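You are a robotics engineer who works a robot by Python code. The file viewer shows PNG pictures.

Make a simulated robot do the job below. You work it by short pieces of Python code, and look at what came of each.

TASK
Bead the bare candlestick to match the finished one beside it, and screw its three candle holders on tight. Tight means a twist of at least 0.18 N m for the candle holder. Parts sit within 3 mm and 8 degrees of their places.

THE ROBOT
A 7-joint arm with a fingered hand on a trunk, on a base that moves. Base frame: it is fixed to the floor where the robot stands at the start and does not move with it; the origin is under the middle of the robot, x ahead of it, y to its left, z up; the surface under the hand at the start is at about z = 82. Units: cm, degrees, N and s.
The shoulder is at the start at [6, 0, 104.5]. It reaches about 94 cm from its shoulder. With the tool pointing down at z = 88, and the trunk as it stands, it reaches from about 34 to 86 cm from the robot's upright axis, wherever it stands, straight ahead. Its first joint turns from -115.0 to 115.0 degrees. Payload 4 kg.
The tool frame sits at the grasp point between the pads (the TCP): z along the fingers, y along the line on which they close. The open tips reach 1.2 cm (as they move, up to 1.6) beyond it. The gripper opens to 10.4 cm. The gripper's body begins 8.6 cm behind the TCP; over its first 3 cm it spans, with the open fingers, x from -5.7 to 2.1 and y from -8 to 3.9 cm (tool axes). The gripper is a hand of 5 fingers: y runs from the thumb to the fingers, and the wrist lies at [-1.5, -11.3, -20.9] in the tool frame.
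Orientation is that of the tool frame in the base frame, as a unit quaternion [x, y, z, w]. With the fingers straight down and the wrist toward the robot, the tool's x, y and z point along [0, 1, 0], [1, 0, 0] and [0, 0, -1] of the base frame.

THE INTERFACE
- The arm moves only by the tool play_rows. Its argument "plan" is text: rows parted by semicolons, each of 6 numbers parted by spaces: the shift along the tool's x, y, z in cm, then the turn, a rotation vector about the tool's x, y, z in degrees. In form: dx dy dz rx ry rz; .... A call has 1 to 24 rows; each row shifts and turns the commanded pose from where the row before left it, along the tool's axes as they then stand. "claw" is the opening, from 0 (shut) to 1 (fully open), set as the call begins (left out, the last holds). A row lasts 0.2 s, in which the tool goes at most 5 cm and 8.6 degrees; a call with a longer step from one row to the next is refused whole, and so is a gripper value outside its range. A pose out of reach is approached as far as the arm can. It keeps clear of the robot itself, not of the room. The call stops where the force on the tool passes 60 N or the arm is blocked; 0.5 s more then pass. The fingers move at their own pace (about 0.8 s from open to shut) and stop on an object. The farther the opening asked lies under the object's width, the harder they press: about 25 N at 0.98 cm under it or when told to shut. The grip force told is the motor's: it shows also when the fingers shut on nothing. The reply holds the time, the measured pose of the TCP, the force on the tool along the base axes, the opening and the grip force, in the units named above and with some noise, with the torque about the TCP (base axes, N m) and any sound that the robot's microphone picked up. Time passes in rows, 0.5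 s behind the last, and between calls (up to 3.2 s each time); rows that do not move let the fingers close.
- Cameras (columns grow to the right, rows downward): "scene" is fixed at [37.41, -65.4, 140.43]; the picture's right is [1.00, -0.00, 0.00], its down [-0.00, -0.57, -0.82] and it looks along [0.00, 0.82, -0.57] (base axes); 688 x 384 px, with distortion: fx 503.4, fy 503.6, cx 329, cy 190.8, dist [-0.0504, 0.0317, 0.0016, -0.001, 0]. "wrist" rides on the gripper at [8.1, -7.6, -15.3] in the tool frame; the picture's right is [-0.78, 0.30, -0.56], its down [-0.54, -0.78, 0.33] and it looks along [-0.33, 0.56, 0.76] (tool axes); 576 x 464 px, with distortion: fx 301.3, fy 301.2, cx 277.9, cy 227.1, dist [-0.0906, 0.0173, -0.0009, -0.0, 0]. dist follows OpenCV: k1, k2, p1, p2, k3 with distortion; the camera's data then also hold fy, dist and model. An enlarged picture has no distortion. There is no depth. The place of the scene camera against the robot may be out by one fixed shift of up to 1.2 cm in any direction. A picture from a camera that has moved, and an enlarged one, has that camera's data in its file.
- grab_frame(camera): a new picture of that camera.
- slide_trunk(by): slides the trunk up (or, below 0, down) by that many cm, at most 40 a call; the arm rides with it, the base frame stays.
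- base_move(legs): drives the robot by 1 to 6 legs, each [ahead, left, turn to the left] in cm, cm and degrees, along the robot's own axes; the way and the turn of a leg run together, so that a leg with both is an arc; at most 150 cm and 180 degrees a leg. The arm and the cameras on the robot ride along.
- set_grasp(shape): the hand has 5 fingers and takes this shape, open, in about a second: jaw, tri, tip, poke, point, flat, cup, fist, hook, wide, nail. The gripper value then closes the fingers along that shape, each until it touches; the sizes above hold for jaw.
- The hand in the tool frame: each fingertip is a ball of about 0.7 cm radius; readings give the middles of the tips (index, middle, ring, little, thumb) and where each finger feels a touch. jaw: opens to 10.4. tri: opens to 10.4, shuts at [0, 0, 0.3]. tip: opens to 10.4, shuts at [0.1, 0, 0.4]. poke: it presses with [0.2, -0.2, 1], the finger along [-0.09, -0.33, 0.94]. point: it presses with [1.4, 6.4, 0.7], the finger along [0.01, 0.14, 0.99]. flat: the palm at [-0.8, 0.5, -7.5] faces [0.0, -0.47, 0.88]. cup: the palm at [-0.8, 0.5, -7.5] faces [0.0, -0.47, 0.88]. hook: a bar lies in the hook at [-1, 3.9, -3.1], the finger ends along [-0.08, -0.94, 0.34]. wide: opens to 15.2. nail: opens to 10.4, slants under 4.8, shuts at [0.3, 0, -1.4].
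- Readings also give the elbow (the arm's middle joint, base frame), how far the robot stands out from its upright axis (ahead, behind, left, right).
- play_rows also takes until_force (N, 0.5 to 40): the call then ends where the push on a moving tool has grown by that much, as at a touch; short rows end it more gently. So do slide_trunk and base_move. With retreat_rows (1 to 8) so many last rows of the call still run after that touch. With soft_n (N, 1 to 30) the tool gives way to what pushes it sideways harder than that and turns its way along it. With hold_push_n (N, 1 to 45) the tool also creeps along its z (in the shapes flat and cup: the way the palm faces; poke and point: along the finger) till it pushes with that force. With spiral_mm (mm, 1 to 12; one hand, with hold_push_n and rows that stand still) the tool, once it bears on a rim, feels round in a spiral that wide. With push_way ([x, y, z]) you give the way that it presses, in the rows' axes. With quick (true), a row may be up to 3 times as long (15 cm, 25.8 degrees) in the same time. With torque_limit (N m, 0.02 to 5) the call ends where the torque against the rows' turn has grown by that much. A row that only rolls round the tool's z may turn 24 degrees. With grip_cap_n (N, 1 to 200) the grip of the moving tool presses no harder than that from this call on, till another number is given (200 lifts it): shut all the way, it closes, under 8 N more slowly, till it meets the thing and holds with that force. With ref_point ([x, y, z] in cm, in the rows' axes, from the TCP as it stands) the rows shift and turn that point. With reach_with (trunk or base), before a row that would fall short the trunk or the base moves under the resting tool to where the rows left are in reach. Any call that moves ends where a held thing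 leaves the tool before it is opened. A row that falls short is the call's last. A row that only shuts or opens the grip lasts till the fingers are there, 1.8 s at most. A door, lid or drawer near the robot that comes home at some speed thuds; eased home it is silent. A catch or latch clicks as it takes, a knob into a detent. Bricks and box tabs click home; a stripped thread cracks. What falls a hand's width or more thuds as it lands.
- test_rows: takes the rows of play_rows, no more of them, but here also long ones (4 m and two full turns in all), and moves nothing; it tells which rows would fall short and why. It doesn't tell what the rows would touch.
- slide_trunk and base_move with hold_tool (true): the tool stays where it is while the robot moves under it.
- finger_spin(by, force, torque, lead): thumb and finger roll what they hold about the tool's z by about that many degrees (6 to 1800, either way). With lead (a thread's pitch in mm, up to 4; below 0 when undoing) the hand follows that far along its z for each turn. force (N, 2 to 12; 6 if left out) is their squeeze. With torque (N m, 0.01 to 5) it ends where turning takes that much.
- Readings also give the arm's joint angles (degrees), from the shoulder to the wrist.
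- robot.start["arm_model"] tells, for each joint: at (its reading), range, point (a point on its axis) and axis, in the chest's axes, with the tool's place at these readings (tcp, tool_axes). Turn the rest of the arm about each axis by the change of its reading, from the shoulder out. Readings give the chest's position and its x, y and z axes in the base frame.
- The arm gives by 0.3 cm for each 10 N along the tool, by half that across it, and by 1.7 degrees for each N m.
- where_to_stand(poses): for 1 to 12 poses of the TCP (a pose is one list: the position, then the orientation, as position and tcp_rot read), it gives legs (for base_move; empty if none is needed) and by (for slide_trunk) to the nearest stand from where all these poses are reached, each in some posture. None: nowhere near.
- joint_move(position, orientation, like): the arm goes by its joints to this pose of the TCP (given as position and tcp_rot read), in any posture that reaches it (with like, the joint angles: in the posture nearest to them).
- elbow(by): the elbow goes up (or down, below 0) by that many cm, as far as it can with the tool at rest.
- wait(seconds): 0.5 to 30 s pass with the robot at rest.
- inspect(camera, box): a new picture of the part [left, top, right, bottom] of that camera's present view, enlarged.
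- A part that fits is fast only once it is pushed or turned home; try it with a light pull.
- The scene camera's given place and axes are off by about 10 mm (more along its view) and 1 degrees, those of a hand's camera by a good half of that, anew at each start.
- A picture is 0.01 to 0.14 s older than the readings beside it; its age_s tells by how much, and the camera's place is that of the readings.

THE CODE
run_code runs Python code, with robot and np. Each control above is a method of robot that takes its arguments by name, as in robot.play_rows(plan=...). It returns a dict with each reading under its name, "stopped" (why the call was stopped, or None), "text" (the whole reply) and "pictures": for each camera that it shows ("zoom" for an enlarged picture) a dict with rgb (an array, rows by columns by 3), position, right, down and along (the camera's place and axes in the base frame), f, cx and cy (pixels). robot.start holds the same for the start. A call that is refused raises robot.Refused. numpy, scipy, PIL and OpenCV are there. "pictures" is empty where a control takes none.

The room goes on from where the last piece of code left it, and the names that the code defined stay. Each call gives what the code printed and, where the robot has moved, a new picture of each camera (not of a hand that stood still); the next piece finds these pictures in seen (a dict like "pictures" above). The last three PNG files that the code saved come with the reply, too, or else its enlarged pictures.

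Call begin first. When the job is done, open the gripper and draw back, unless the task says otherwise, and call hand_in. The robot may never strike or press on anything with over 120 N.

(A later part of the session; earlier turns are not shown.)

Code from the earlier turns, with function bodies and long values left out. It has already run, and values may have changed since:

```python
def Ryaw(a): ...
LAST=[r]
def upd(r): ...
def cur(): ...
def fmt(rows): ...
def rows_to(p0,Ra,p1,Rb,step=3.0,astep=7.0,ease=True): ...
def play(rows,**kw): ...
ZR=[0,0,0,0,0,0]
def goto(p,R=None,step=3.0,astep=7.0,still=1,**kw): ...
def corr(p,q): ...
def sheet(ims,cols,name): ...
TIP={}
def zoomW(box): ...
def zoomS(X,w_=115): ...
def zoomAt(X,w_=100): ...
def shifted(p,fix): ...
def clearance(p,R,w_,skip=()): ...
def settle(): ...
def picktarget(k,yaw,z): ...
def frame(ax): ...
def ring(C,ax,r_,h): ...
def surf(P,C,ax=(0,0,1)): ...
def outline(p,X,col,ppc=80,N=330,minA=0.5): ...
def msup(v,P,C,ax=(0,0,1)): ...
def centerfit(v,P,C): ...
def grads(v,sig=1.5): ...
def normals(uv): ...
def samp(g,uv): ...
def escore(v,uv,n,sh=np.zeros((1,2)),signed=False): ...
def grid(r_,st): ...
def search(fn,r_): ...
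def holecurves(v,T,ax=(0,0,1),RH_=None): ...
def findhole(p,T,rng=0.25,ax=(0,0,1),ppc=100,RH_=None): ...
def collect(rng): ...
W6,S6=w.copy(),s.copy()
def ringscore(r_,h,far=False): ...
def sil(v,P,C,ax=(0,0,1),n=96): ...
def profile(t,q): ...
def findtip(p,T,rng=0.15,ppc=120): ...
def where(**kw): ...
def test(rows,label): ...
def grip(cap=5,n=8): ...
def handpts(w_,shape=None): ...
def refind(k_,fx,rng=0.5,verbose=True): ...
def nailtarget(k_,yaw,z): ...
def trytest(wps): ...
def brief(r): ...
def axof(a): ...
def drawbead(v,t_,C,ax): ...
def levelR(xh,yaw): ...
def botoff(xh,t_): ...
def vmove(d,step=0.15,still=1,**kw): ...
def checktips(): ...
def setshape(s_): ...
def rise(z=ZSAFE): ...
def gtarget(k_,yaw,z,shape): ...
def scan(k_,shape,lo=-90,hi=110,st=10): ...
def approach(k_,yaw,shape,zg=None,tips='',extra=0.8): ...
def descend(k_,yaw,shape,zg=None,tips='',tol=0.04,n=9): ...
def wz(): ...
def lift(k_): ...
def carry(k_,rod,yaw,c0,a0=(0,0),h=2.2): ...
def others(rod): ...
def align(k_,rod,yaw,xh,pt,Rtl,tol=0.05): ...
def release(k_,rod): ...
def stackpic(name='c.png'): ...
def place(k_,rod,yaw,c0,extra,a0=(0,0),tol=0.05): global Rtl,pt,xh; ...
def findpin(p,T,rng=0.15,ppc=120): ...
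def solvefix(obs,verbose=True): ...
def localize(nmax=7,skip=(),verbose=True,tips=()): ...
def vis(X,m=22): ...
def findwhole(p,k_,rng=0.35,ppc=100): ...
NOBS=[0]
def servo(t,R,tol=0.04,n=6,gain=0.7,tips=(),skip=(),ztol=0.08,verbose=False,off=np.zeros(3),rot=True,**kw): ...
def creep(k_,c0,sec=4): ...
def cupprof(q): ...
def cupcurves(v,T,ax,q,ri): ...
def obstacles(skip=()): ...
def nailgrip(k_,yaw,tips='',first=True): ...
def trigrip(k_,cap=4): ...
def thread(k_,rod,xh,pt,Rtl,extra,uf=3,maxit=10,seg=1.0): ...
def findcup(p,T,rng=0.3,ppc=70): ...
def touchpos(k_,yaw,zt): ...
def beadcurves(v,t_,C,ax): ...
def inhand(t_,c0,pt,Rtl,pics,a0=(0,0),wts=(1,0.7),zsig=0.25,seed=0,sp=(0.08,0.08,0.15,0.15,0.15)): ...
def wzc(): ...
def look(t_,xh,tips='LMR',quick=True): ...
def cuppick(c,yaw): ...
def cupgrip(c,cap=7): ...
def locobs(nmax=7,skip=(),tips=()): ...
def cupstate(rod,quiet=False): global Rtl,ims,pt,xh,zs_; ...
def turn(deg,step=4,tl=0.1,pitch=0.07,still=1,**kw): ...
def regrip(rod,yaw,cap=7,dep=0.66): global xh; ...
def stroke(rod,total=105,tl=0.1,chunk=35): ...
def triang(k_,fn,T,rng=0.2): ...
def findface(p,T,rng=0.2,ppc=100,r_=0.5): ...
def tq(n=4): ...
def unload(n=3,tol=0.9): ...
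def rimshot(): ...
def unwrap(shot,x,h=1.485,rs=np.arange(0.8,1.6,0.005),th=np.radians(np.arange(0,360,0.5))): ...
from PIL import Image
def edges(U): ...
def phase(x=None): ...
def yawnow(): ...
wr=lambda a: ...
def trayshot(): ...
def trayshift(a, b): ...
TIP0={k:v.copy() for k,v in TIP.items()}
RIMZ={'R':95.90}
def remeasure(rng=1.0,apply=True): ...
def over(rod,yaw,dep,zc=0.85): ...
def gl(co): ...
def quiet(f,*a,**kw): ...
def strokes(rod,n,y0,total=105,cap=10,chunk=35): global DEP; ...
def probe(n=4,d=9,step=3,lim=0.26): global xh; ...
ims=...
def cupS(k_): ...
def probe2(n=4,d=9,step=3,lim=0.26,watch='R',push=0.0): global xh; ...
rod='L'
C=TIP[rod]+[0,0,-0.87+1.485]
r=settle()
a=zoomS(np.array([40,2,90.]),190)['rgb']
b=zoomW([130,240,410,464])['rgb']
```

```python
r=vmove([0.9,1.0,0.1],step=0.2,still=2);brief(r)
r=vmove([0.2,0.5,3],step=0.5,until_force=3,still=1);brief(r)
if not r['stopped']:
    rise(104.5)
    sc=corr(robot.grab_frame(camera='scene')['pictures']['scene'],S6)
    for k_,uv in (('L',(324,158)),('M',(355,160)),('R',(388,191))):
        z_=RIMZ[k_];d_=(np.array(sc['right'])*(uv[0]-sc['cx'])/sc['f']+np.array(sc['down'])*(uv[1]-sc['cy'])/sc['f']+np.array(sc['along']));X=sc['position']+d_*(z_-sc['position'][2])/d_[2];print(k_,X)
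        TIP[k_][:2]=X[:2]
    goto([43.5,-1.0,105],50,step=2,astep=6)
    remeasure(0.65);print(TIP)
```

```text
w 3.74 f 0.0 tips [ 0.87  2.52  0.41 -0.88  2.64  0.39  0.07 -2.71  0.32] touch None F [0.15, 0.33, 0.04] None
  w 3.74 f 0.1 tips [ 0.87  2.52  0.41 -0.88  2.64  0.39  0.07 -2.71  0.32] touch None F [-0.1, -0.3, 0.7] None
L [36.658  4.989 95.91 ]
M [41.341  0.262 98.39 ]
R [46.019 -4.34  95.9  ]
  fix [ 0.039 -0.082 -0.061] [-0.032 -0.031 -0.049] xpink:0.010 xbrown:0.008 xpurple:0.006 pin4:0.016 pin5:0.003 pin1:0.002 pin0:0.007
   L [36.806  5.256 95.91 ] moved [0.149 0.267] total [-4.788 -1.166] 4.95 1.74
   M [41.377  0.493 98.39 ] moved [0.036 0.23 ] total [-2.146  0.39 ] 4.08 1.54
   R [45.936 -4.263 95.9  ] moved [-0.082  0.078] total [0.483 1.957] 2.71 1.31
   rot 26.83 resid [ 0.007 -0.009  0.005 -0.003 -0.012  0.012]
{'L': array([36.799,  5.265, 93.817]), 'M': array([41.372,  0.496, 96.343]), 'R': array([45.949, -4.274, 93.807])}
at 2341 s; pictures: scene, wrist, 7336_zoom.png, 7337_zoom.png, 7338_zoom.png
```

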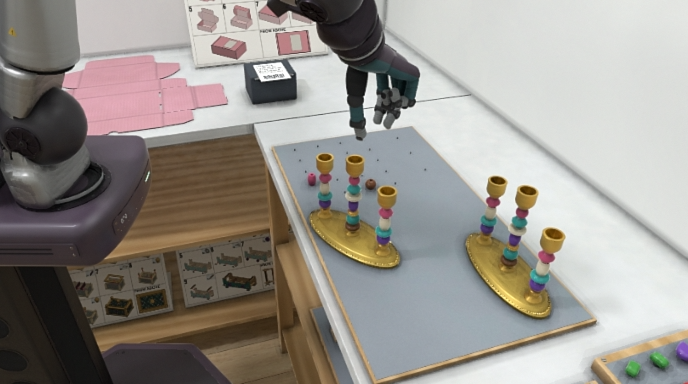

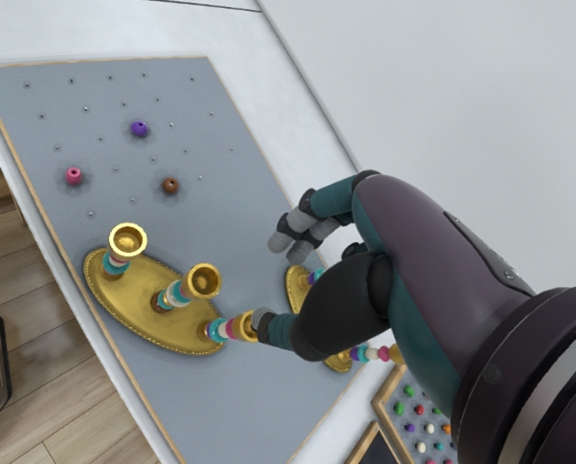

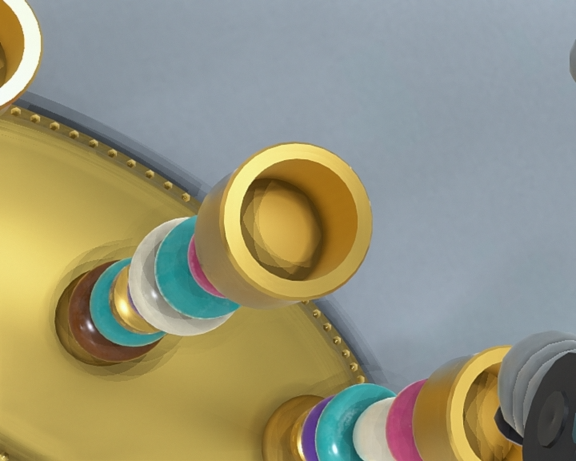

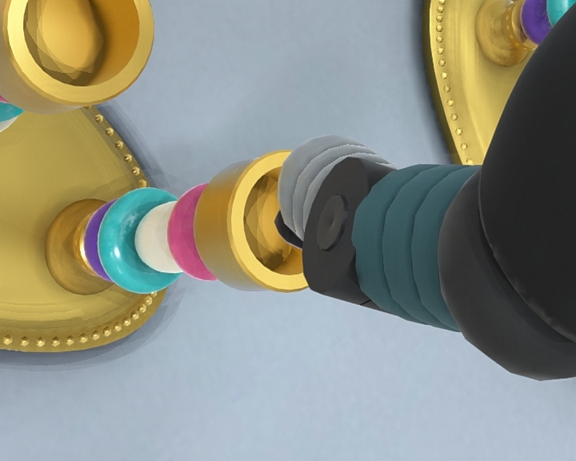

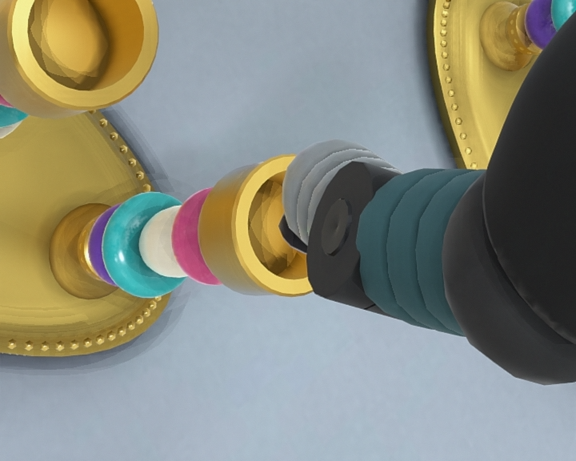

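```python
def pushpose(w_,dy,gap=0.0,z=94.9,L=None,ang=None):
    L=TIP['L'] if L is None else L
    if ang is None: v=TIP['L']-TIP['R'];ang=np.degrees(np.arctan2(v[1],v[0]))-90
    u=np.array([np.cos(np.radians(ang)),np.sin(np.radians(ang)),0]);th=np.r_[L[:2],z-0.25]-u*(2.05+gap);Y=ang+dy
    return th-Ryaw(Y)@[0,-(w_/2+0.8),0.25],Y,u
for w_ in (6,8,10.4):
    for dy in (0,12,24,36):
        p_,Y,u=pushpose(w_,dy,0.5);print(w_,dy,p_.round(1),round(Y),[clearance(p_+[0,0,d_],Y,w_,('rodL',)) for d_ in (0,2,4)],clearance(p_,Y,w_,('rodM',)))
```

```text
6 0 [37.7  6.1 94.9] 44 [(0.8, 'capM'), (2.1, 'capM'), (3.7, 'capM')] (0.2, 'capL')
6 12 [37.1  6.6 94.9] 56 [(1.9, 'capM'), (2.8, 'capM'), (4.4, 'capM')] (0.2, 'capL')
6 24 [36.4  7.  94.9] 68 [(3.0, 'capM'), (3.7, 'capM'), (4.8, 'capM')] (0.2, 'capL')
6 36 [35.6  7.2 94.9] 80 [(4.1, 'capM'), (4.6, 'capM'), (4.8, 'capM')] (0.2, 'capL')
8 0 [38.4  6.8 94.9] 44 [(1.3, 'capM'), (2.4, 'capM'), (4.1, 'capM')] (0.2, 'capL')
8 12 [37.7  7.5 94.9] 56 [(2.6, 'capM'), (3.4, 'capM'), (4.8, 'capM')] (0.2, 'capL')
8 24 [36.8  7.9 94.9] 68 [(3.8, 'capM'), (4.4, 'capM'), (4.8, 'capM')] (0.2, 'capL')
8 36 [35.8  8.2 94.9] 80 [(4.3, 'capM'), (4.6, 'capM'), (4.8, 'capM')] (0.2, 'capL')
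10.4 0 [39.3  7.7 94.9] 44 [(2.2, 'capM'), (3.1, 'capM'), (4.6, 'capM')] (0.2, 'capL')
10.4 12 [38.3  8.5 94.9] 56 [(3.5, 'capM'), (4.2, 'capM'), (4.8, 'capM')] (0.2, 'capL')
10.4 24 [37.2  9.1 94.9] 68 [(4.4, 'capM'), (4.7, 'capM'), (4.8, 'capM')] (0.2, 'capL')
10.4 36 [36.   9.4 94.9] 80 [(4.4, 'capM'), (4.6, 'capM'), (4.8, 'capM')] (0.2, 'capL')
at 2341 s; pictures: none, as the robot has not moved
```

```python
W_=8.0;DY=20
def trackS(pred=None):
    new={}
    for k_ in 'LMR':
        T=np.r_[(TIP[k_] if pred is None else pred[k_])[:2],RIMZ[k_]];z=zoomS(T,60);o=findcup(z,T,0.7)
        if o is not None and o[1]/o[2]>1.3: new[k_]=(z['position']+o[0]*(T[2]-z['position'][2])/o[0][2])[:2]
    return new
print('scene vs wrist',{k_:(v-TIP[k_][:2]).round(2) for k_,v in trackS().items()})
p_,Y,u=pushpose(W_,DY,0.8,z=94.75);print(p_,Y,trytest([([p_[0],p_[1],105],Y),(p_,Y)]))
goto([p_[0],p_[1],105],Y,step=2,astep=5,claw=W_/10.4,still=2);r=goto(p_+[0,0,3.5],Y,step=1.5);print(r['joint angles'],r['fingertips'])
pt_,_,_=where();r=vmove(p_-pt_,step=0.5,until_force=3);brief(r);print(where()[0]-p_)
Image.fromarray(zoomW([170,200,400,385])['rgb']).save('a.png')
```

```text
scene vs wrist {'L': array([-0.  , -0.04]), 'M': array([-0.  , -0.04]), 'R': array([-0.01, -0.03])}
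[36.861  7.599 94.75 ] 63.80724678730812 every row is in reach
fingertips at the last pose, as now bent (base frame): [[37.2, 10.5, 94.2], [38.8, 9.8, 94.2], [38.8, 6.1, 100.1], [39.8, 5.5, 100.8], [35.7, 5.4, 94.3]]
[0.0, 13.6, -5.6, 110.4, 47.2, 52.0, -98.1] [[0.85, 4.71, 0.35], [-0.91, 4.66, 0.37], [-2.53, -0.68, -5.51], [-3.75, -0.77, -6.29], [0.04, -4.8, 0.36]]
  w 7.97 f 0.1 tips [ 0.85  4.71  0.35 -0.91  4.66  0.37  0.04 -4.8   0.36] touch None F [-0.1, -0.2, -0.3] None
[-0.179  0.075 -0.054]
at 2347 s; pictures: scene, wrist, a.png
```

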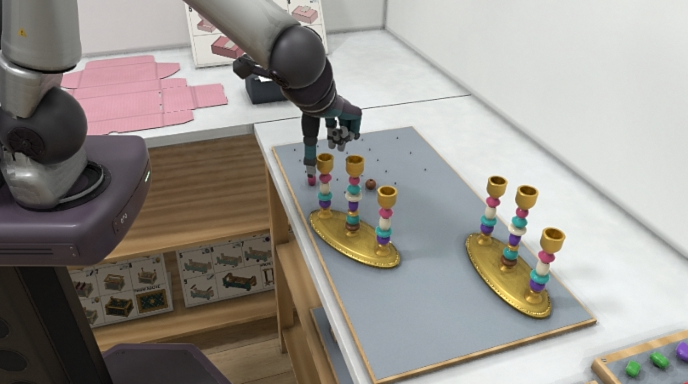

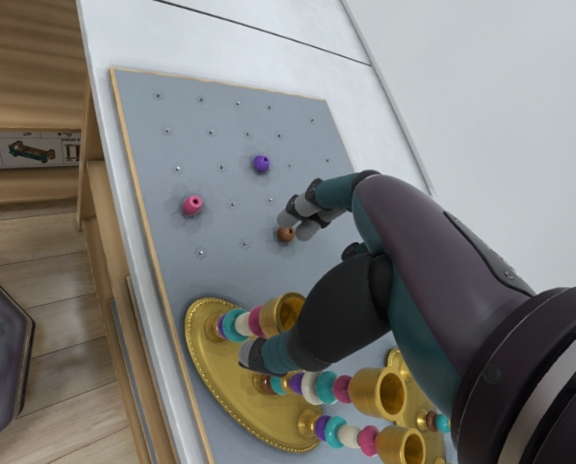

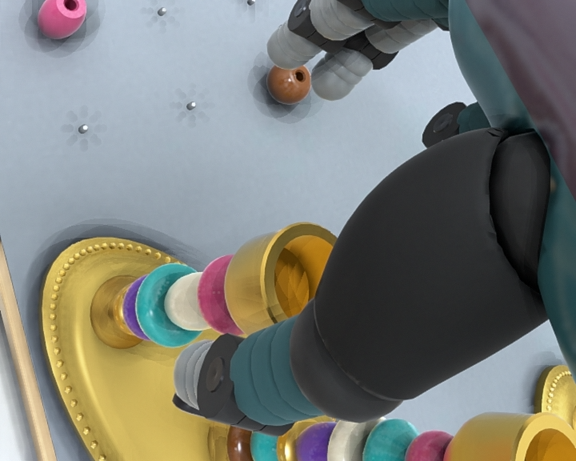

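```python
def rigid(new):
    ks=list(new);A=np.array([TIP0[k][:2] for k in ks]);B=np.array([new[k] for k in ks]);a,b=A-A.mean(0),B-B.mean(0)
    th=np.arctan2((a[:,0]*b[:,1]-a[:,1]*b[:,0]).sum(),(a*b).sum());R2=np.array([[np.cos(th),-np.sin(th)],[np.sin(th),np.cos(th)]])
    for k in 'LMR': TIP[k][:2]=B.mean(0)+R2@(TIP0[k][:2]-A.mean(0))
    return np.degrees(th),abs(b-a@R2.T).max()
def pushstep(s=0.6,bias=0,dang=None):
    v=TIP['L']-TIP['R'];ang=np.degrees(np.arctan2(v[1],v[0]))-90;da=np.degrees(s/13.2)
    u=np.array([np.cos(np.radians(ang-da/2+bias)),np.sin(np.radians(ang-da/2+bias)),0])
    p_,Y,_=pushpose(W_,DY-bias,-0.15,z=94.75,L=TIP['L']+s*u,ang=ang-da+bias)
    pt_,_,_=where();p0,Ra=cur();old={k:TIP[k].copy() for k in 'LMR'}
    r=play(rows_to(p0,Ra,p0+p_-pt_,Ryaw(Y),0.15,1.0)+[ZR]*2,until_force=11)
    r=settle();pred={'L':old['L']+s*u,'M':old['M']+s*u/2,'R':old['R']};new=trackS(pred)
    print('F',r['mean force'],'thumb',r['fingertips'][4],'touch',(r.get('touch') or [None]*5),{k:(v-old[k][:2]).round(2) for k,v in new.items()})
    if len(new)<2: return None
    th,res=rigid(new);print('   rot %.1f resid %.2f'%(th,res),'M off',(TIP['M']-TIP0['M'])[:2]);return th,(TIP['R']-old['R'])@u,np.array(r['mean force'])
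t0=trayshot();o=pushstep(0.6);t1=trayshot();sheet([t0,t1],2,'a.png')
```

```text
F [-3.0, -1.93, 0.39] thumb [-0.06, -4.67, 0.27] touch [None, None, None, None, [-0.17, -4.03, 0.3]] {'L': array([0.39, 0.62]), 'M': array([0.02, 0.26]), 'R': array([-0.35, -0.06])}
   rot 22.5 resid 0.01 M off [-2.13   0.668]
at 2351 s; pictures: scene, wrist, a.png
```

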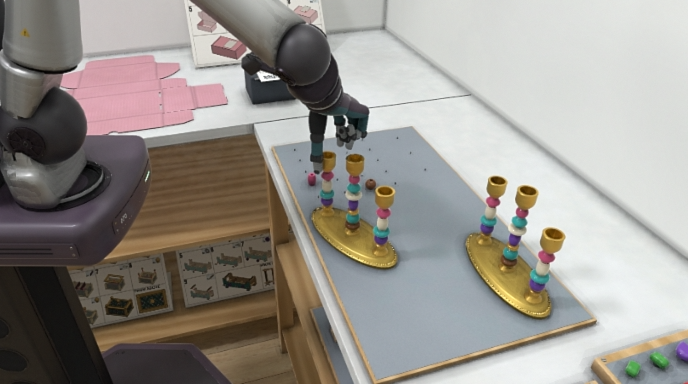

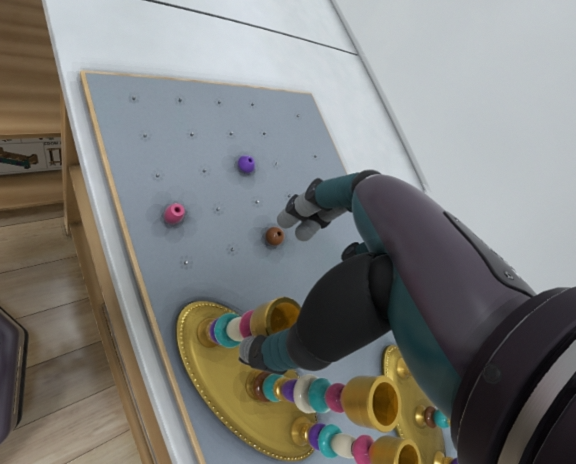

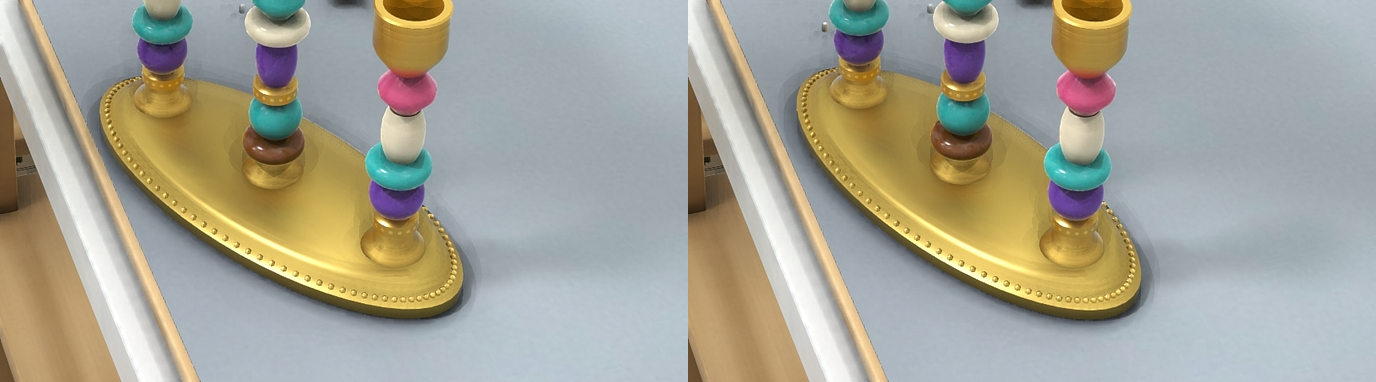

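```python
v=TIP['L']-TIP['R'];ang=np.degrees(np.arctan2(v[1],v[0]))-90
p_,Y,u=pushpose(W_,DY+25,0.4,z=94.75,ang=ang-25);print(clearance(p_,Y,W_,('rodL',)))
vmove(-0.5*np.array([np.cos(np.radians(ang)),np.sin(np.radians(ang)),0]),step=0.2)
pt_,_,_=where();vmove(p_-pt_,step=0.3,until_force=3)
for i in range(6):
    o=pushstep(0.7,bias=-25)
    if o is None or o[0]<3 or np.linalg.norm(o[2])>8 or o[1]>0.35 or LAST[0]['stopped']: break
t1=trayshot();sheet([t0,t1],2,'a.png')
```

```text
(4.4, 'capM')
F [-3.5, 0.25, -0.52] thumb [-0.11, -4.64, 0.32] touch [None, None, None, None, [-0.54, -4.23, 0.14]] {'L': array([0.81, 0.69]), 'M': array([0.37, 0.34]), 'R': array([-0.06,  0.03])}
   rot 17.8 resid 0.01 M off [-1.755  1.021]
F [-3.28, 0.52, -0.03] thumb [-0.06, -4.61, 0.3] touch [None, None, None, None, [-0.4, -3.99, 0.31]] {'L': array([0.88, 0.85]), 'M': array([0.24, 0.43]), 'R': array([-0.39,  0.05])}
   rot 11.3 resid 0.02 M off [-1.512  1.462]
F [-2.72, -1.13, -0.12] thumb [0.09, -4.65, 0.29] touch [None, None, None, None, [-0.07, -3.98, 0.24]] {'L': array([0.59, 0.86]), 'M': array([-0.16,  0.5 ]), 'R': array([-0.69,  0.38])}
   rot 5.3 resid 0.09 M off [-1.597  2.043]
F [-3.14, -0.49, 0.8] thumb [0.04, -4.61, 0.34] touch [None, None, None, None, [-0.19, -4.16, 0.37]] {'L': array([0.96, 0.9 ]), 'M': array([-0.18,  0.53]), 'R': array([-0.71,  0.18])}
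   rot -2.5 resid 0.20 M off [-1.571  2.577]
at 2368 s; pictures: scene, wrist, a.png
```

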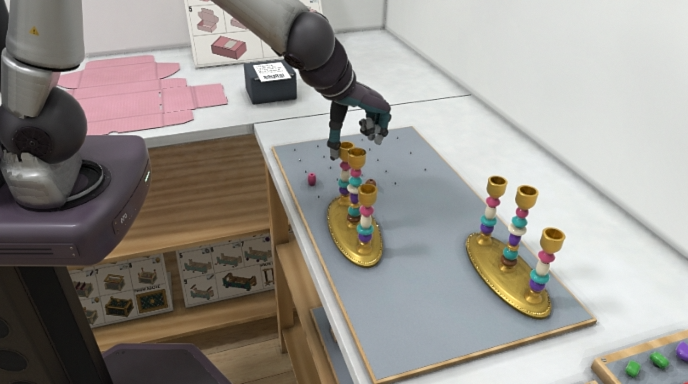

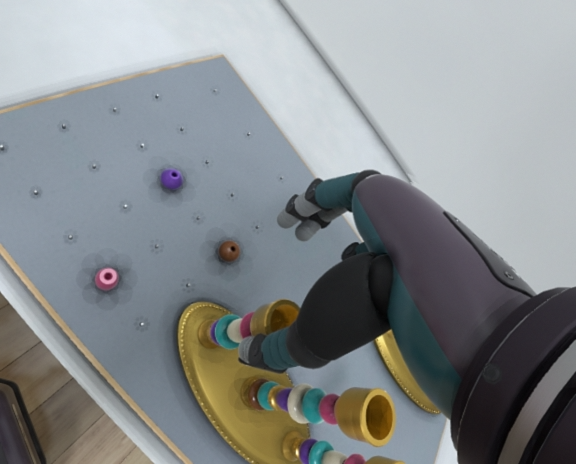

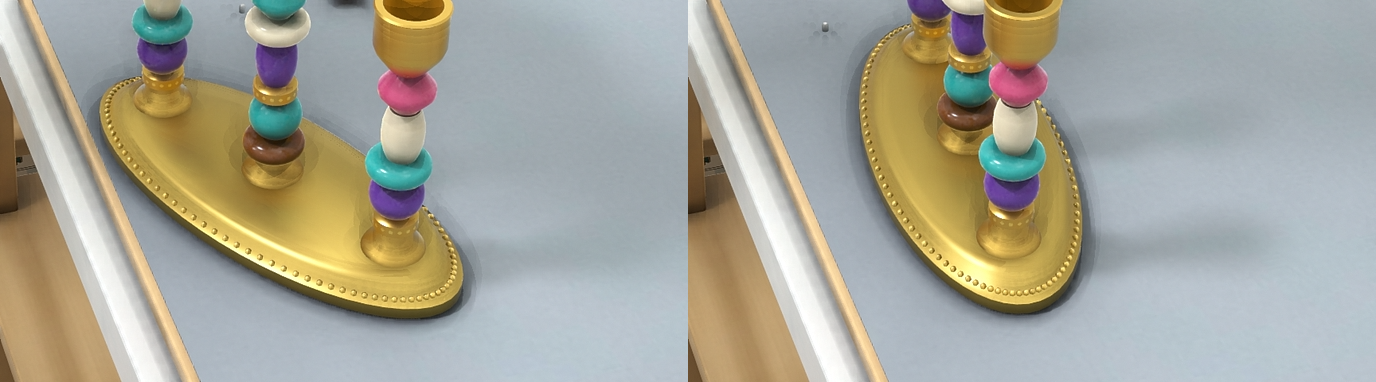

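```python
r=vmove([-0.9,0.0,0.0],step=0.2);r=vmove([0,0,4],step=0.5,until_force=3);brief(r)
rise(105);goto([43.5,1.5,105],55,step=2,astep=6,claw=3.7/10.4)
remeasure(0.65);print(TIP,(TIP['M']-TIP0['M']))
```

```text
w 8.15 f 0.0 tips [ 0.85  4.71  0.35 -0.91  4.66  0.37 -0.02 -4.84  0.36] touch None F [0.1, -0.2, -0.6] None
  fix [-0.195  0.039 -0.027] [-0.026  0.036  0.086] xpink:0.002 xbrown:0.005 xpurple:0.010 pin4:0.013 pin5:0.006 pin1:0.005 pin0:0.013
   L [40.351  9.162 95.91 ] moved [0.052 0.085] total [-1.243  2.739] 4.95 1.72
   M [41.72   2.697 98.39 ] moved [-0.231  0.018] total [-1.803  2.595] 3.88 1.48
   R [43.09  -3.757 95.9  ] moved [-0.515 -0.036] total [-2.363  2.463] 4.16 1.47
   rot -5.01 resid [ 0.001 -0.004  0.    -0.004 -0.001  0.008]
{'L': array([40.35 ,  9.165, 93.817]), 'M': array([41.72 ,  2.702, 96.343]), 'R': array([43.092, -3.765, 93.807])} [-1.803  2.599  0.   ]
at 2375 s; pictures: scene, wrist, 7438_zoom.png, 7439_zoom.png, 7440_zoom.png
```

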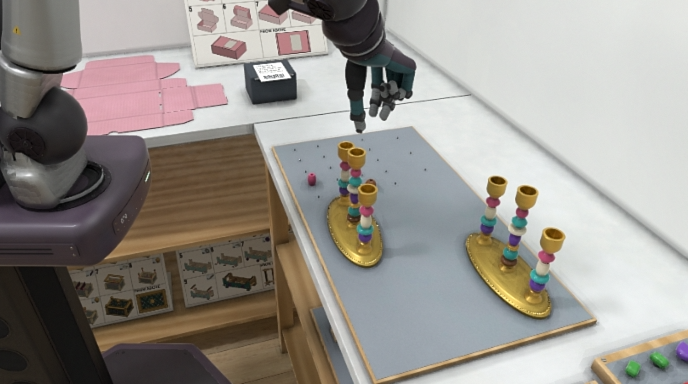

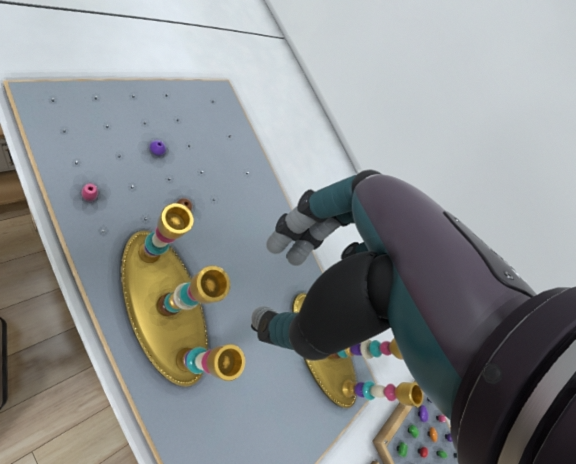

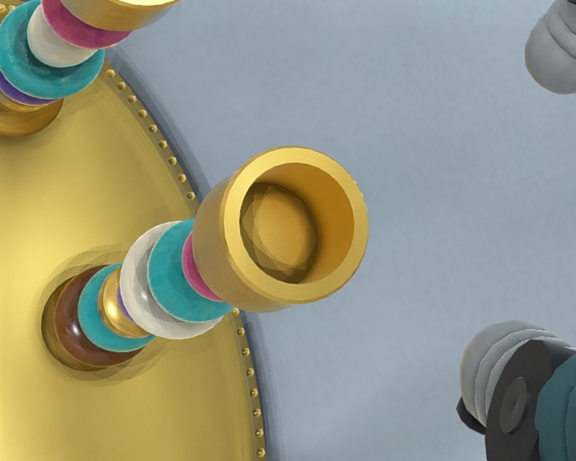

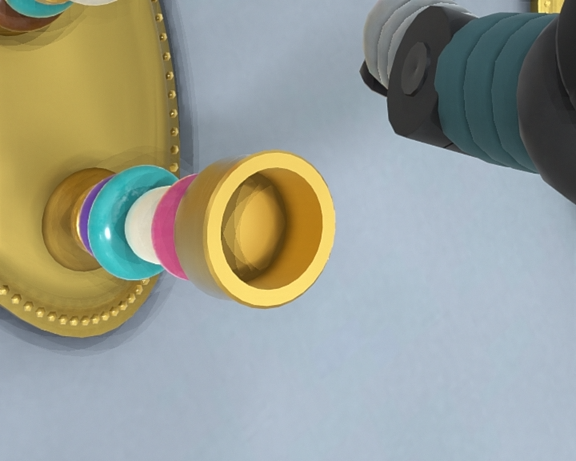

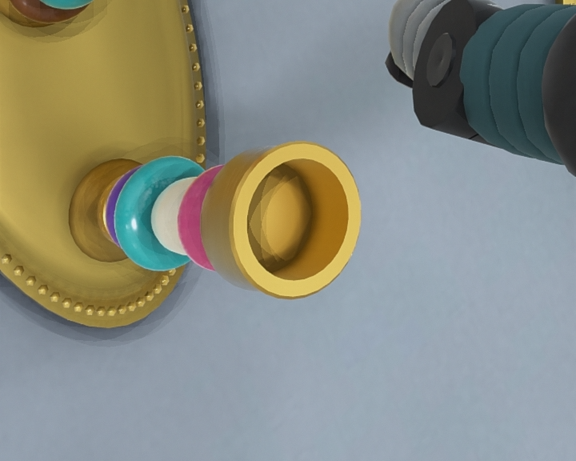

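```python
def pose2(rd,ang,Y,gap,P=None,z=94.7):
    P=TIP[rd] if P is None else P;u=np.array([np.cos(np.radians(ang)),np.sin(np.radians(ang)),0]);th=np.r_[P[:2],z-0.25]-u*(2.05+gap)
    return th-Ryaw(Y)@[0,-(W_/2+0.8),0.25],u
print(TIP0['R']-TIP['R'])
for Y in (-55,-40,-25,-10):
    p_,u=pose2('R',-50,Y,0.7);print(Y,p_.round(1),[clearance(p_+[0,0,d_],Y,W_,('rodR',)) for d_ in (0,2,4,6)],clearance(p_,Y,W_,('rodM','rodL')),clearance(p_+3.5*u,Y,W_,('rodM','rodL','rodR')))
```

```text
[ 2.362 -2.455  0.   ]
-55 [44.1 -5.6 94.7] [(1.4, 'capM'), (1.7, 'capM'), (1.9, 'capM'), (2.5, 'capM')] (0.4, 'capR') (9.1, 'base')
-40 [45.  -4.7 94.7] [(1.5, 'capM'), (1.8, 'capM'), (2.0, 'capM'), (2.5, 'capM')] (0.4, 'capR') (9.1, 'base')
-25 [45.7 -3.7 94.7] [(1.6, 'capM'), (1.9, 'capM'), (2.0, 'capM'), (2.5, 'capM')] (0.4, 'capR') (8.6, 'modM')
-10 [46.1 -2.5 94.7] [(1.7, 'capM'), (2.0, 'capM'), (2.1, 'capM'), (2.5, 'capM')] (0.4, 'capR') (6.9, 'modL')
at 2375 s; pictures: none, as the robot has not moved
```

```python
Y2=-28
p_,u=pose2('R',-45,Y2,0.6);print(trytest([([p_[0],p_[1],105],Y2),(p_,Y2),(p_+3.5*u,Y2)]))
goto([p_[0],p_[1],105],Y2,step=2,astep=5,claw=W_/10.4,still=2);r=goto(p_+[0,0,5.5],Y2,step=1.5);print(r['joint angles'])
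pt_,_,_=where();print(NOBS,p_-pt_);vmove(np.r_[(p_-pt_)[:2],0],step=0.3);r=vmove([0,0,(p_-pt_)[2]],step=0.5,until_force=3);brief(r);print(where()[0]-p_,NOBS)
def trackS(pred=None):
    new={}
    for k_ in 'LMR':
        T=np.r_[(TIP[k_] if pred is None else pred[k_])[:2],RIMZ[k_]];z=zoomS(T,60);o=findcup(z,T,0.7)
        if o is not None and o[1]/o[2]>1.4: new[k_]=(z['position']+o[0]*(T[2]-z['position'][2])/o[0][2])[:2]
    return new
print({k_:(v-TIP[k_][:2]).round(2) for k_,v in trackS().items()})
Image.fromarray(zoomS(TIP['R']+[0,3,0],110)['rgb']).save('a.png')
```

```text
every row is in reach
fingertips at the last pose, as now bent (base frame): [[50.5, -7.1, 94.2], [49.7, -8.7, 94.3], [46.1, -8.6, 100.2], [45.5, -9.5, 100.9], [45.6, -5.5, 94.4]]
[-35.8, 17.4, -42.9, 106.5, -7.5, 26.7, 31.5]
[3] [ 0.002  0.241 -5.459]
  w 8.22 f 0.0 tips [ 0.91  4.72  0.54 -0.85  4.68  0.36  0.01 -4.77  0.26] touch None F [-0.9, 1.0, -0.3] None
[-0.125  0.122 -0.101] [1]
{'L': array([ 0.01, -0.04]), 'M': array([ 0.01, -0.03]), 'R': array([ 0.01, -0.02])}
at 2385 s; pictures: scene, wrist, a.png
```

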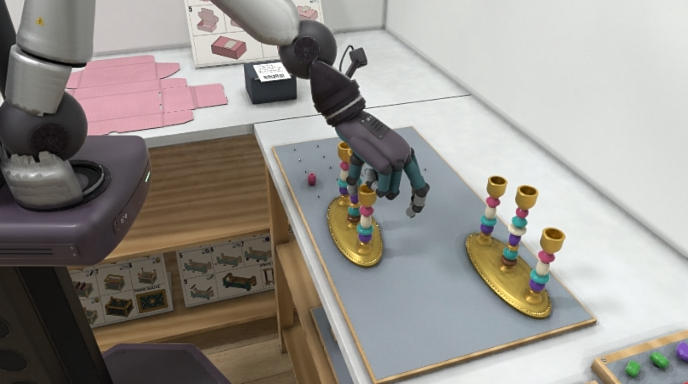

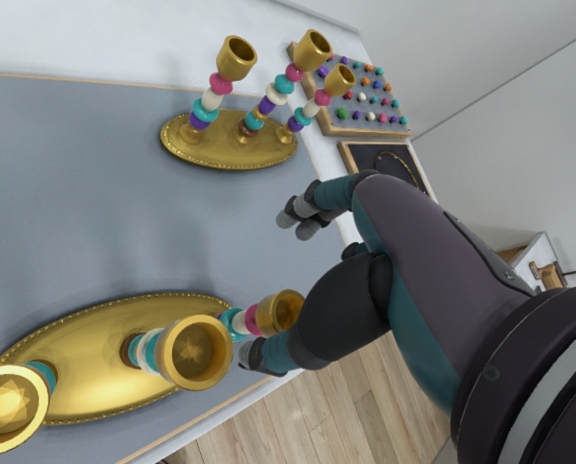

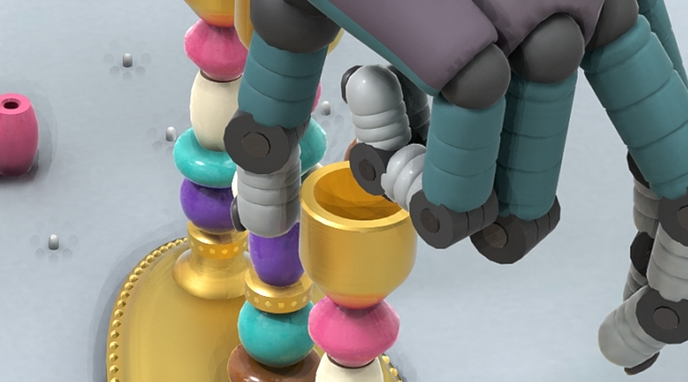

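```python
def trackW(pred):
    fx=localize(verbose=False);new={}
    for k_ in 'LM':
        T=np.r_[pred[k_][:2],RIMZ[k_]]
        if not vis(T,25): continue
        z=shifted(zoomAt(T,150),fx);o=findcup(z,T,0.65)
        if o is not None and o[1]/o[2]>1.5: new[k_]=(z['position']+o[0]*(T[2]-z['position'][2])/o[0][2])[:2]
    return new
def pullstep(s,ang):
    u=np.array([np.cos(np.radians(ang)),np.sin(np.radians(ang)),0]);p_,_=pose2('R',ang,Y2,-0.2,P=TIP['R']+s*u)
    pt_,_,_=where();p0,Ra=cur();old={k:TIP[k].copy() for k in 'LMR'}
    r=play(rows_to(p0,Ra,p0+p_-pt_,Ryaw(Y2),0.15,1.0)+[ZR]*2,until_force=11)
    r=settle();pred={'L':old['L']+s*u*0.5,'M':old['M']+s*u*0.8,'R':old['R']+s*u};ns=trackS(pred);nw=trackW(pred)
    print('F',r['mean force'],'thumb',r['fingertips'][4],'touch',r.get('touch'),'S',{k:(v-old[k][:2]).round(2) for k,v in ns.items()},'W',{k:(v-old[k][:2]).round(2) for k,v in nw.items()})
    new={**nw,**{k:v for k,v in ns.items() if k=='R' or k not in nw}}
    if len(new)<2: return None
    th,res=rigid(new);print('   rot %.1f resid %.2f'%(th,res),'M off',(TIP['M']-TIP0['M'])[:2]);return th,res,np.array(r['mean force'])
t0=trayshot();o=pullstep(0.6,-48);t1=trayshot();sheet([t0,t1],2,'a.png')
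```

```text
F [-5.4, 3.42, 1.2] thumb [-0.19, -4.57, 0.36] touch [None, None, None, None, [-0.31, -4.01, 0.29]] S {'L': array([ 0.85, -1.03]), 'M': array([-0.09, -0.91]), 'R': array([ 0.79, -0.64])} W {'M': array([-0.07, -0.9 ])}
   rot -4.9 resid 0.59 M off [-1.282  1.742]
at 2389 s; pictures: scene, wrist, a.png
```

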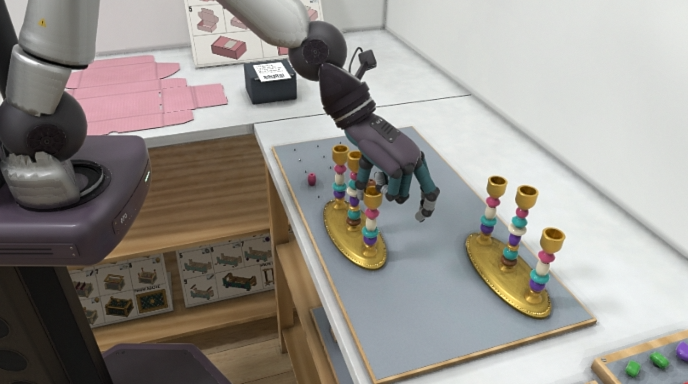

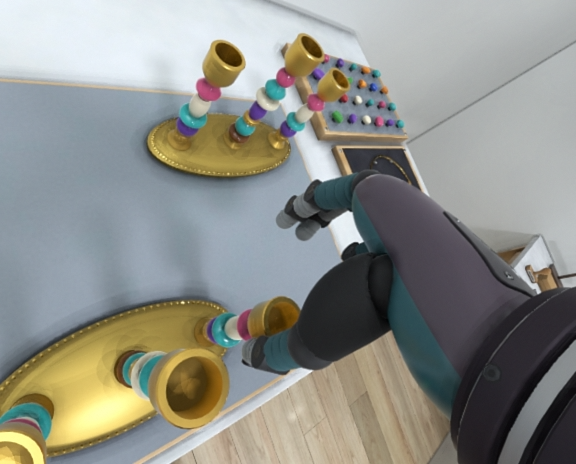

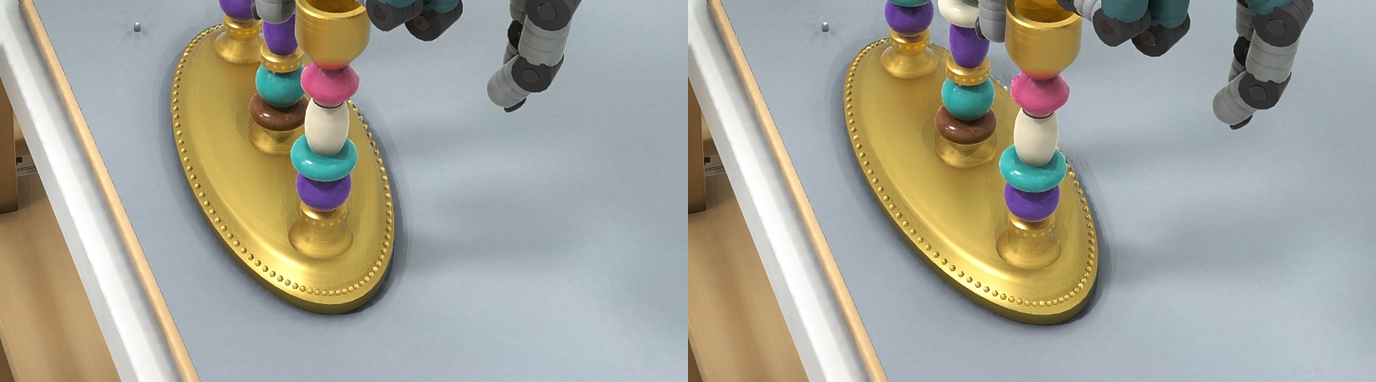

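```python
print(rigid({'M':np.array([41.72-0.08,2.702-0.9]),'R':np.array([43.092+0.79,-3.765-0.63])}),TIP)
def pullstep(s,ang):
    u=np.array([np.cos(np.radians(ang)),np.sin(np.radians(ang)),0]);p_,_=pose2('R',ang,Y2,-0.45,P=TIP['R']+s*u)
    pt_,_,_=where();p0,Ra=cur();old={k:TIP[k].copy() for k in 'LMR'}
    p_,_=pose2('R',ang,Y2,-0.1,P=TIP['R']+s*u*0.6)
    r=play(rows_to(p0,Ra,p0+p_-pt_,Ryaw(Y2),0.15,1.0)+[ZR]*2,until_force=11)
    r=settle();pred={'L':old['L']+s*u,'M':old['M']+s*u,'R':old['R']+s*u};ns=trackS(pred);nw=trackW(pred)
    print('F',r['mean force'],'thumb',r['fingertips'][4],'touch',r.get('touch'),'S',{k:(v-old[k][:2]).round(2) for k,v in ns.items()},'W',{k:(v-old[k][:2]).round(2) for k,v in nw.items()})
    if 'M' not in nw or 'R' not in ns: return None
    th,res=rigid({'M':nw['M'],'R':ns['R']});print('   rot %.1f resid %.2f'%(th,res),'M off',(TIP['M']-TIP0['M'])[:2]);return th,res,np.array(r['mean force'])
# back off, move round to the new side of the holder
vmove([-0.5,0.55,0],step=0.2);p_,u=pose2('R',-66,Y2,0.35);print(clearance(p_,Y2,W_,('rodR',)))
pt_,_,_=where();r=vmove(p_-pt_,step=0.25,until_force=3);brief(r)
for i in range(3):
    o=pullstep(0.6,-66)
    if o is None or o[1]>0.15 or abs(o[0])>7 or np.linalg.norm(o[2])>9.5 or (TIP['M']-TIP0['M'])[1]<0.35 or LAST[0]['stopped']: break
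t1=trayshot();sheet([t0,t1],2,'a.png')
```

```text
(np.float64(2.904159786360462), np.float64(0.00971377728015188)) {'L': array([39.391,  8.026, 93.817]), 'M': array([41.636,  1.812, 96.343]), 'R': array([43.886, -4.405, 93.807])}
(1.2, 'capM')
  w 8.25 f 0.1 tips [ 0.91  4.72  0.54 -0.85  4.68  0.36 -0.09 -4.8   0.34] touch None F [0.5, 0.2, 0.6] None
F [-1.88, 4.21, -0.12] thumb [0.04, -4.85, 0.3] touch [None, None, None, None, [-0.29, -4.4, 0.09]] S {'L': array([-0.03, -0.14]), 'M': array([ 0.08, -0.1 ]), 'R': array([ 0.2 , -0.03])} W {'M': array([ 0.06, -0.08])}
   rot 4.2 resid 0.00 M off [-1.828  1.631]
F [-3.73, 6.02, 1.01] thumb [-0.06, -4.83, 0.25] touch [None, None, None, None, [-0.29, -4.34, 0.09]] S {'L': array([ 0.08, -0.4 ]), 'M': array([ 0.17, -0.37]), 'R': array([ 0.26, -0.31])} W {'M': array([ 0.15, -0.33])}
   rot 5.1 resid 0.01 M off [-1.669  1.294]
F [-4.12, 4.48, 0.61] thumb [-0.04, -4.8, 0.34] touch [None, None, None, None, [-0.4, -4.28, 0.17]] S {'L': array([ 0.  , -0.54]), 'M': array([ 0.18, -0.47]), 'R': array([ 0.36, -0.36])} W {'M': array([ 0.15, -0.43])}
   rot 6.9 resid 0.01 M off [-1.513  0.856]
at 2399 s; pictures: scene, wrist, a.png
```

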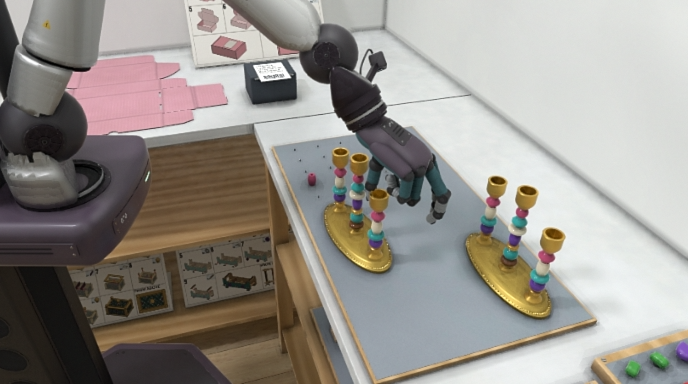

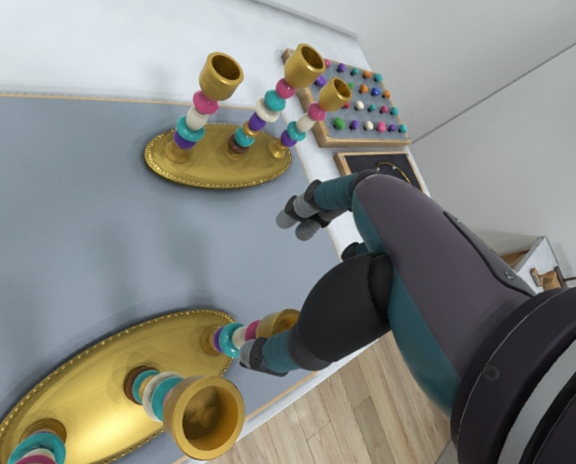

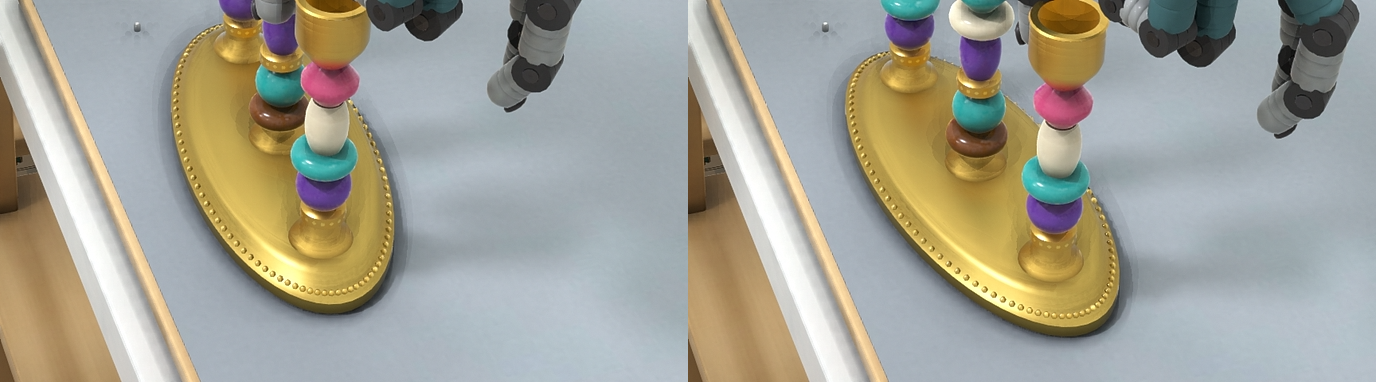

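```python
r=vmove([-0.3,0.55,0],step=0.15,still=2);brief(r)
r=vmove([0,0,4.5],step=0.5,until_force=3);brief(r)
if not r['stopped']:
    rise(105);goto([43.8,0,105],58,step=2,astep=6,claw=3.7/10.4)
    remeasure(0.4);print(TIP,(TIP['M']-TIP0['M']))
```

```text
w 8.13 f 0.1 tips [ 0.91  4.72  0.54 -0.85  4.68  0.36 -0.16 -4.56  0.3 ] touch None F [-0.58, 0.72, -0.37] None
  w 8.27 f 0.0 tips [ 0.91  4.72  0.54 -0.85  4.68  0.36 -0.04 -4.8   0.31] touch None F [-0.3, 0.0, -0.1] None
  fix [-0.016  0.059  0.011] [-0.049 -0.014  0.031] xpink:0.007 xbrown:0.006 xpurple:0.005 mR:0.001 pin4:0.010 pin5:0.007 pin1:0.011
   L [39.335  7.038 95.91 ] moved [0.002 0.039] total [-2.259  0.616] 4.89 1.68
   M [41.984  0.987 98.39 ] moved [-0.025  0.029] total [-1.538  0.885] 3.91 1.49
   R [44.638 -5.066 95.9  ] moved [-0.05   0.019] total [-0.816  1.154] 4.19 1.48
   rot 6.68 resid [ 0.001 -0.001 -0.    -0.    -0.     0.001]
{'L': array([39.335,  7.04 , 93.817]), 'M': array([41.985,  0.987, 96.343]), 'R': array([44.638, -5.067, 93.807])} [-1.538  0.885  0.   ]
at 2408 s; pictures: scene, wrist, 7528_zoom.png, 7529_zoom.png, 7530_zoom.png
```

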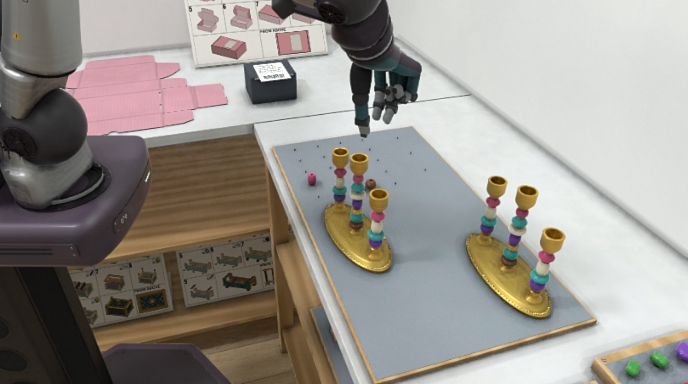

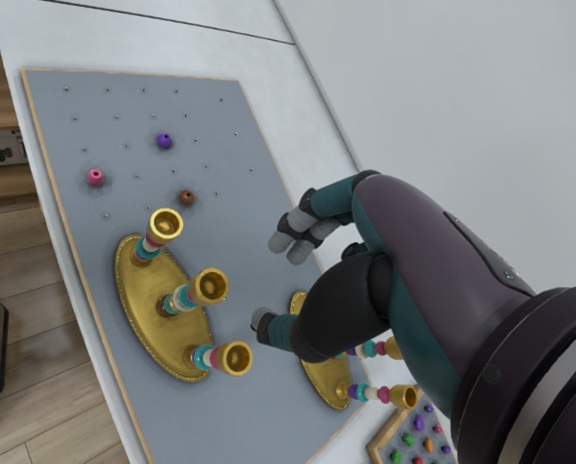

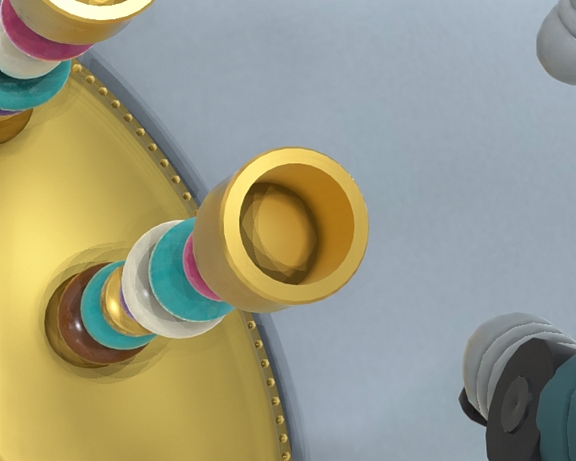

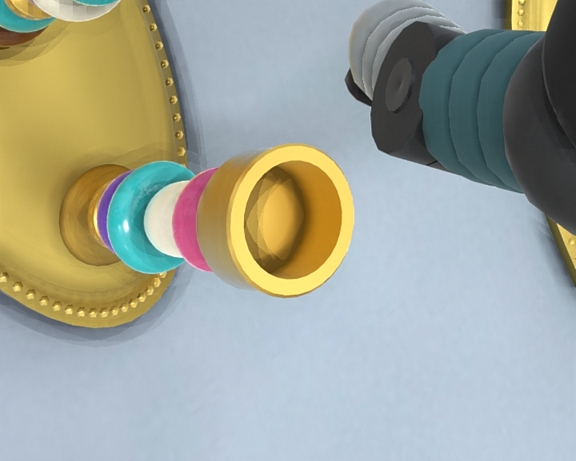

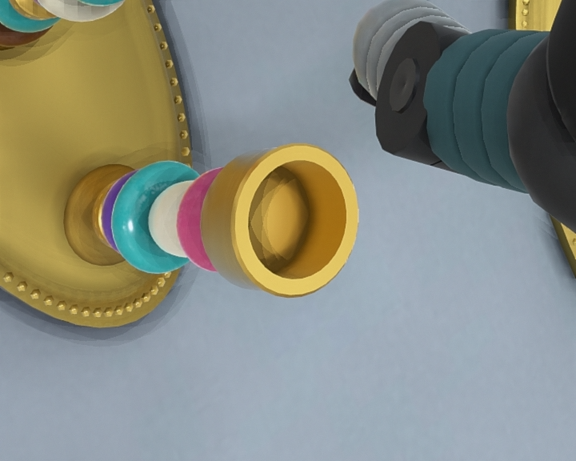

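```python
rod='L'
over('L',76,0.87,zc=0.80)
r=play([ZR]*7,claw=1.15/10.4,grip_cap_n=17);brief(r);xh=np.r_[0,0.05,0.8,0,0];cupstate(rod)
ph,amp,c=phase();xh[:2]=c;y0=yawnow();tot=0
for i in range(6):
    r=upd(robot.play_rows(plan=fmt([[0,0,0,0,0,2.0]]*2),ref_point=[float(v) for v in xh[:3]]))
    p2,amp,c=phase();dp=wr(p2-ph);ph=p2;tot+=dp
    print('turned %.1f slip sum %.1f amp %.1f'%(y0-yawnow(),tot,amp),'T',r['wrist_torque'],'F',r['force'],'w',r['width'],'grip',r['finger_force'],'thumb',r['fingertips'][4],[l for l in r['text'].split('\n') if 'sound' in l or 'hear' in l or 'crack' in l])
    if r['wrist_torque'][2]>=0.205 or r['width']<1.6 or np.hypot(*r['force'][:2])>4.5: break
if r['width']>1.4:
    r=play([ZR]*5,claw=3.7/10.4);brief(r)
```

```text
clear [(1.7, 'capM'), (2.1, 'capM'), (2.3, 'capM'), (2.7, 'capM')]
  fix [-0.094  0.     0.024] [0.017 0.062 0.   ] xpink:0.002 xpurple:0.016 pin4:0.014 pin5:0.006 pin1:0.008 pin0:0.014 pin2:0.003
  err [ 0.097 -0.102 -0.28 ] [ 0.16 -0.18  0.15] F [-0.19  0.18  0.25] n 7
  err [ 0.083 -0.055  0.006] [ 0.16 -0.22  0.14] F [-0.11  0.16  0.04] n 7
  fix [-0.104  0.06   0.027] [0.047 0.017 0.086] xpink:0.003 xpurple:0.017 pin4:0.016 pin5:0.009 pin1:0.008 pin0:0.015 pin2:0.003
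  err [ 0.144 -0.136  0.211] [ 0.13 -0.15  0.15] F [ 0.25 -0.2  -0.02] n 7
  err [-0.074 -0.075 -0.014] [ 0.08 -0.2   0.15] F [-0.18 -0.09 -0.08] n 7
  err [-0.073  0.007 -0.019] [ 0.12 -0.18  0.15] F [-0.05  0.04  0.19] n 7
  err [0.028 0.051 0.044] [ 0.12 -0.18  0.14] F [ 0.35  0.1  -0.13] n 7
  w 2.07 f 16.9 tips [ 0.89  1.74  0.38 -0.93  1.76  0.41  0.02 -1.79  0.2 ] touch [[0.69, 1.3, 0.4], [-0.74, 1.31, 0.44], None, None, [0.05, -1.22, 0.18]] F [0.63, 0.36, -0.03] None
  in hand: centre [-0.012  0.114  0.769] tilt deg [-0.1 -0.2] score 9.66
  bottom [39.339  7.042 92.924] axis [ 0.2 -0.1] [7]
  depth 0.893 off [0.005 0.002] F [0.7, 0.08, -0.31] T [0.03, 0.04, 0.04] grip 17.2 yaw 76
turned 3.7 slip sum -3.9 amp 9.5 T [0.0, 0.02, 0.05] F [1.4, -0.1, 0.0] w 2.07 grip 17.0 thumb [-0.08, -1.83, 0.17] []
turned 7.5 slip sum -7.1 amp 9.7 T [0.02, 0.0, 0.13] F [-0.1, 2.3, 1.5] w 2.1 grip 17.1 thumb [-0.19, -1.73, 0.16] []
turned 11.0 slip sum -10.9 amp 9.5 T [0.05, -0.01, 0.29] F [0.7, 2.8, 0.6] w 2.11 grip 17.0 thumb [-0.19, -1.73, 0.16] []
  w 3.87 f 0.1 tips [ 0.91  2.61  0.32 -0.87  2.64  0.4   0.02 -2.58  0.22] touch None F [0.06, 0.6, -0.06] None
at 2427 s; pictures: scene, wrist, 7585_zoom.png, 7587_zoom.png, 7589_zoom.png
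```

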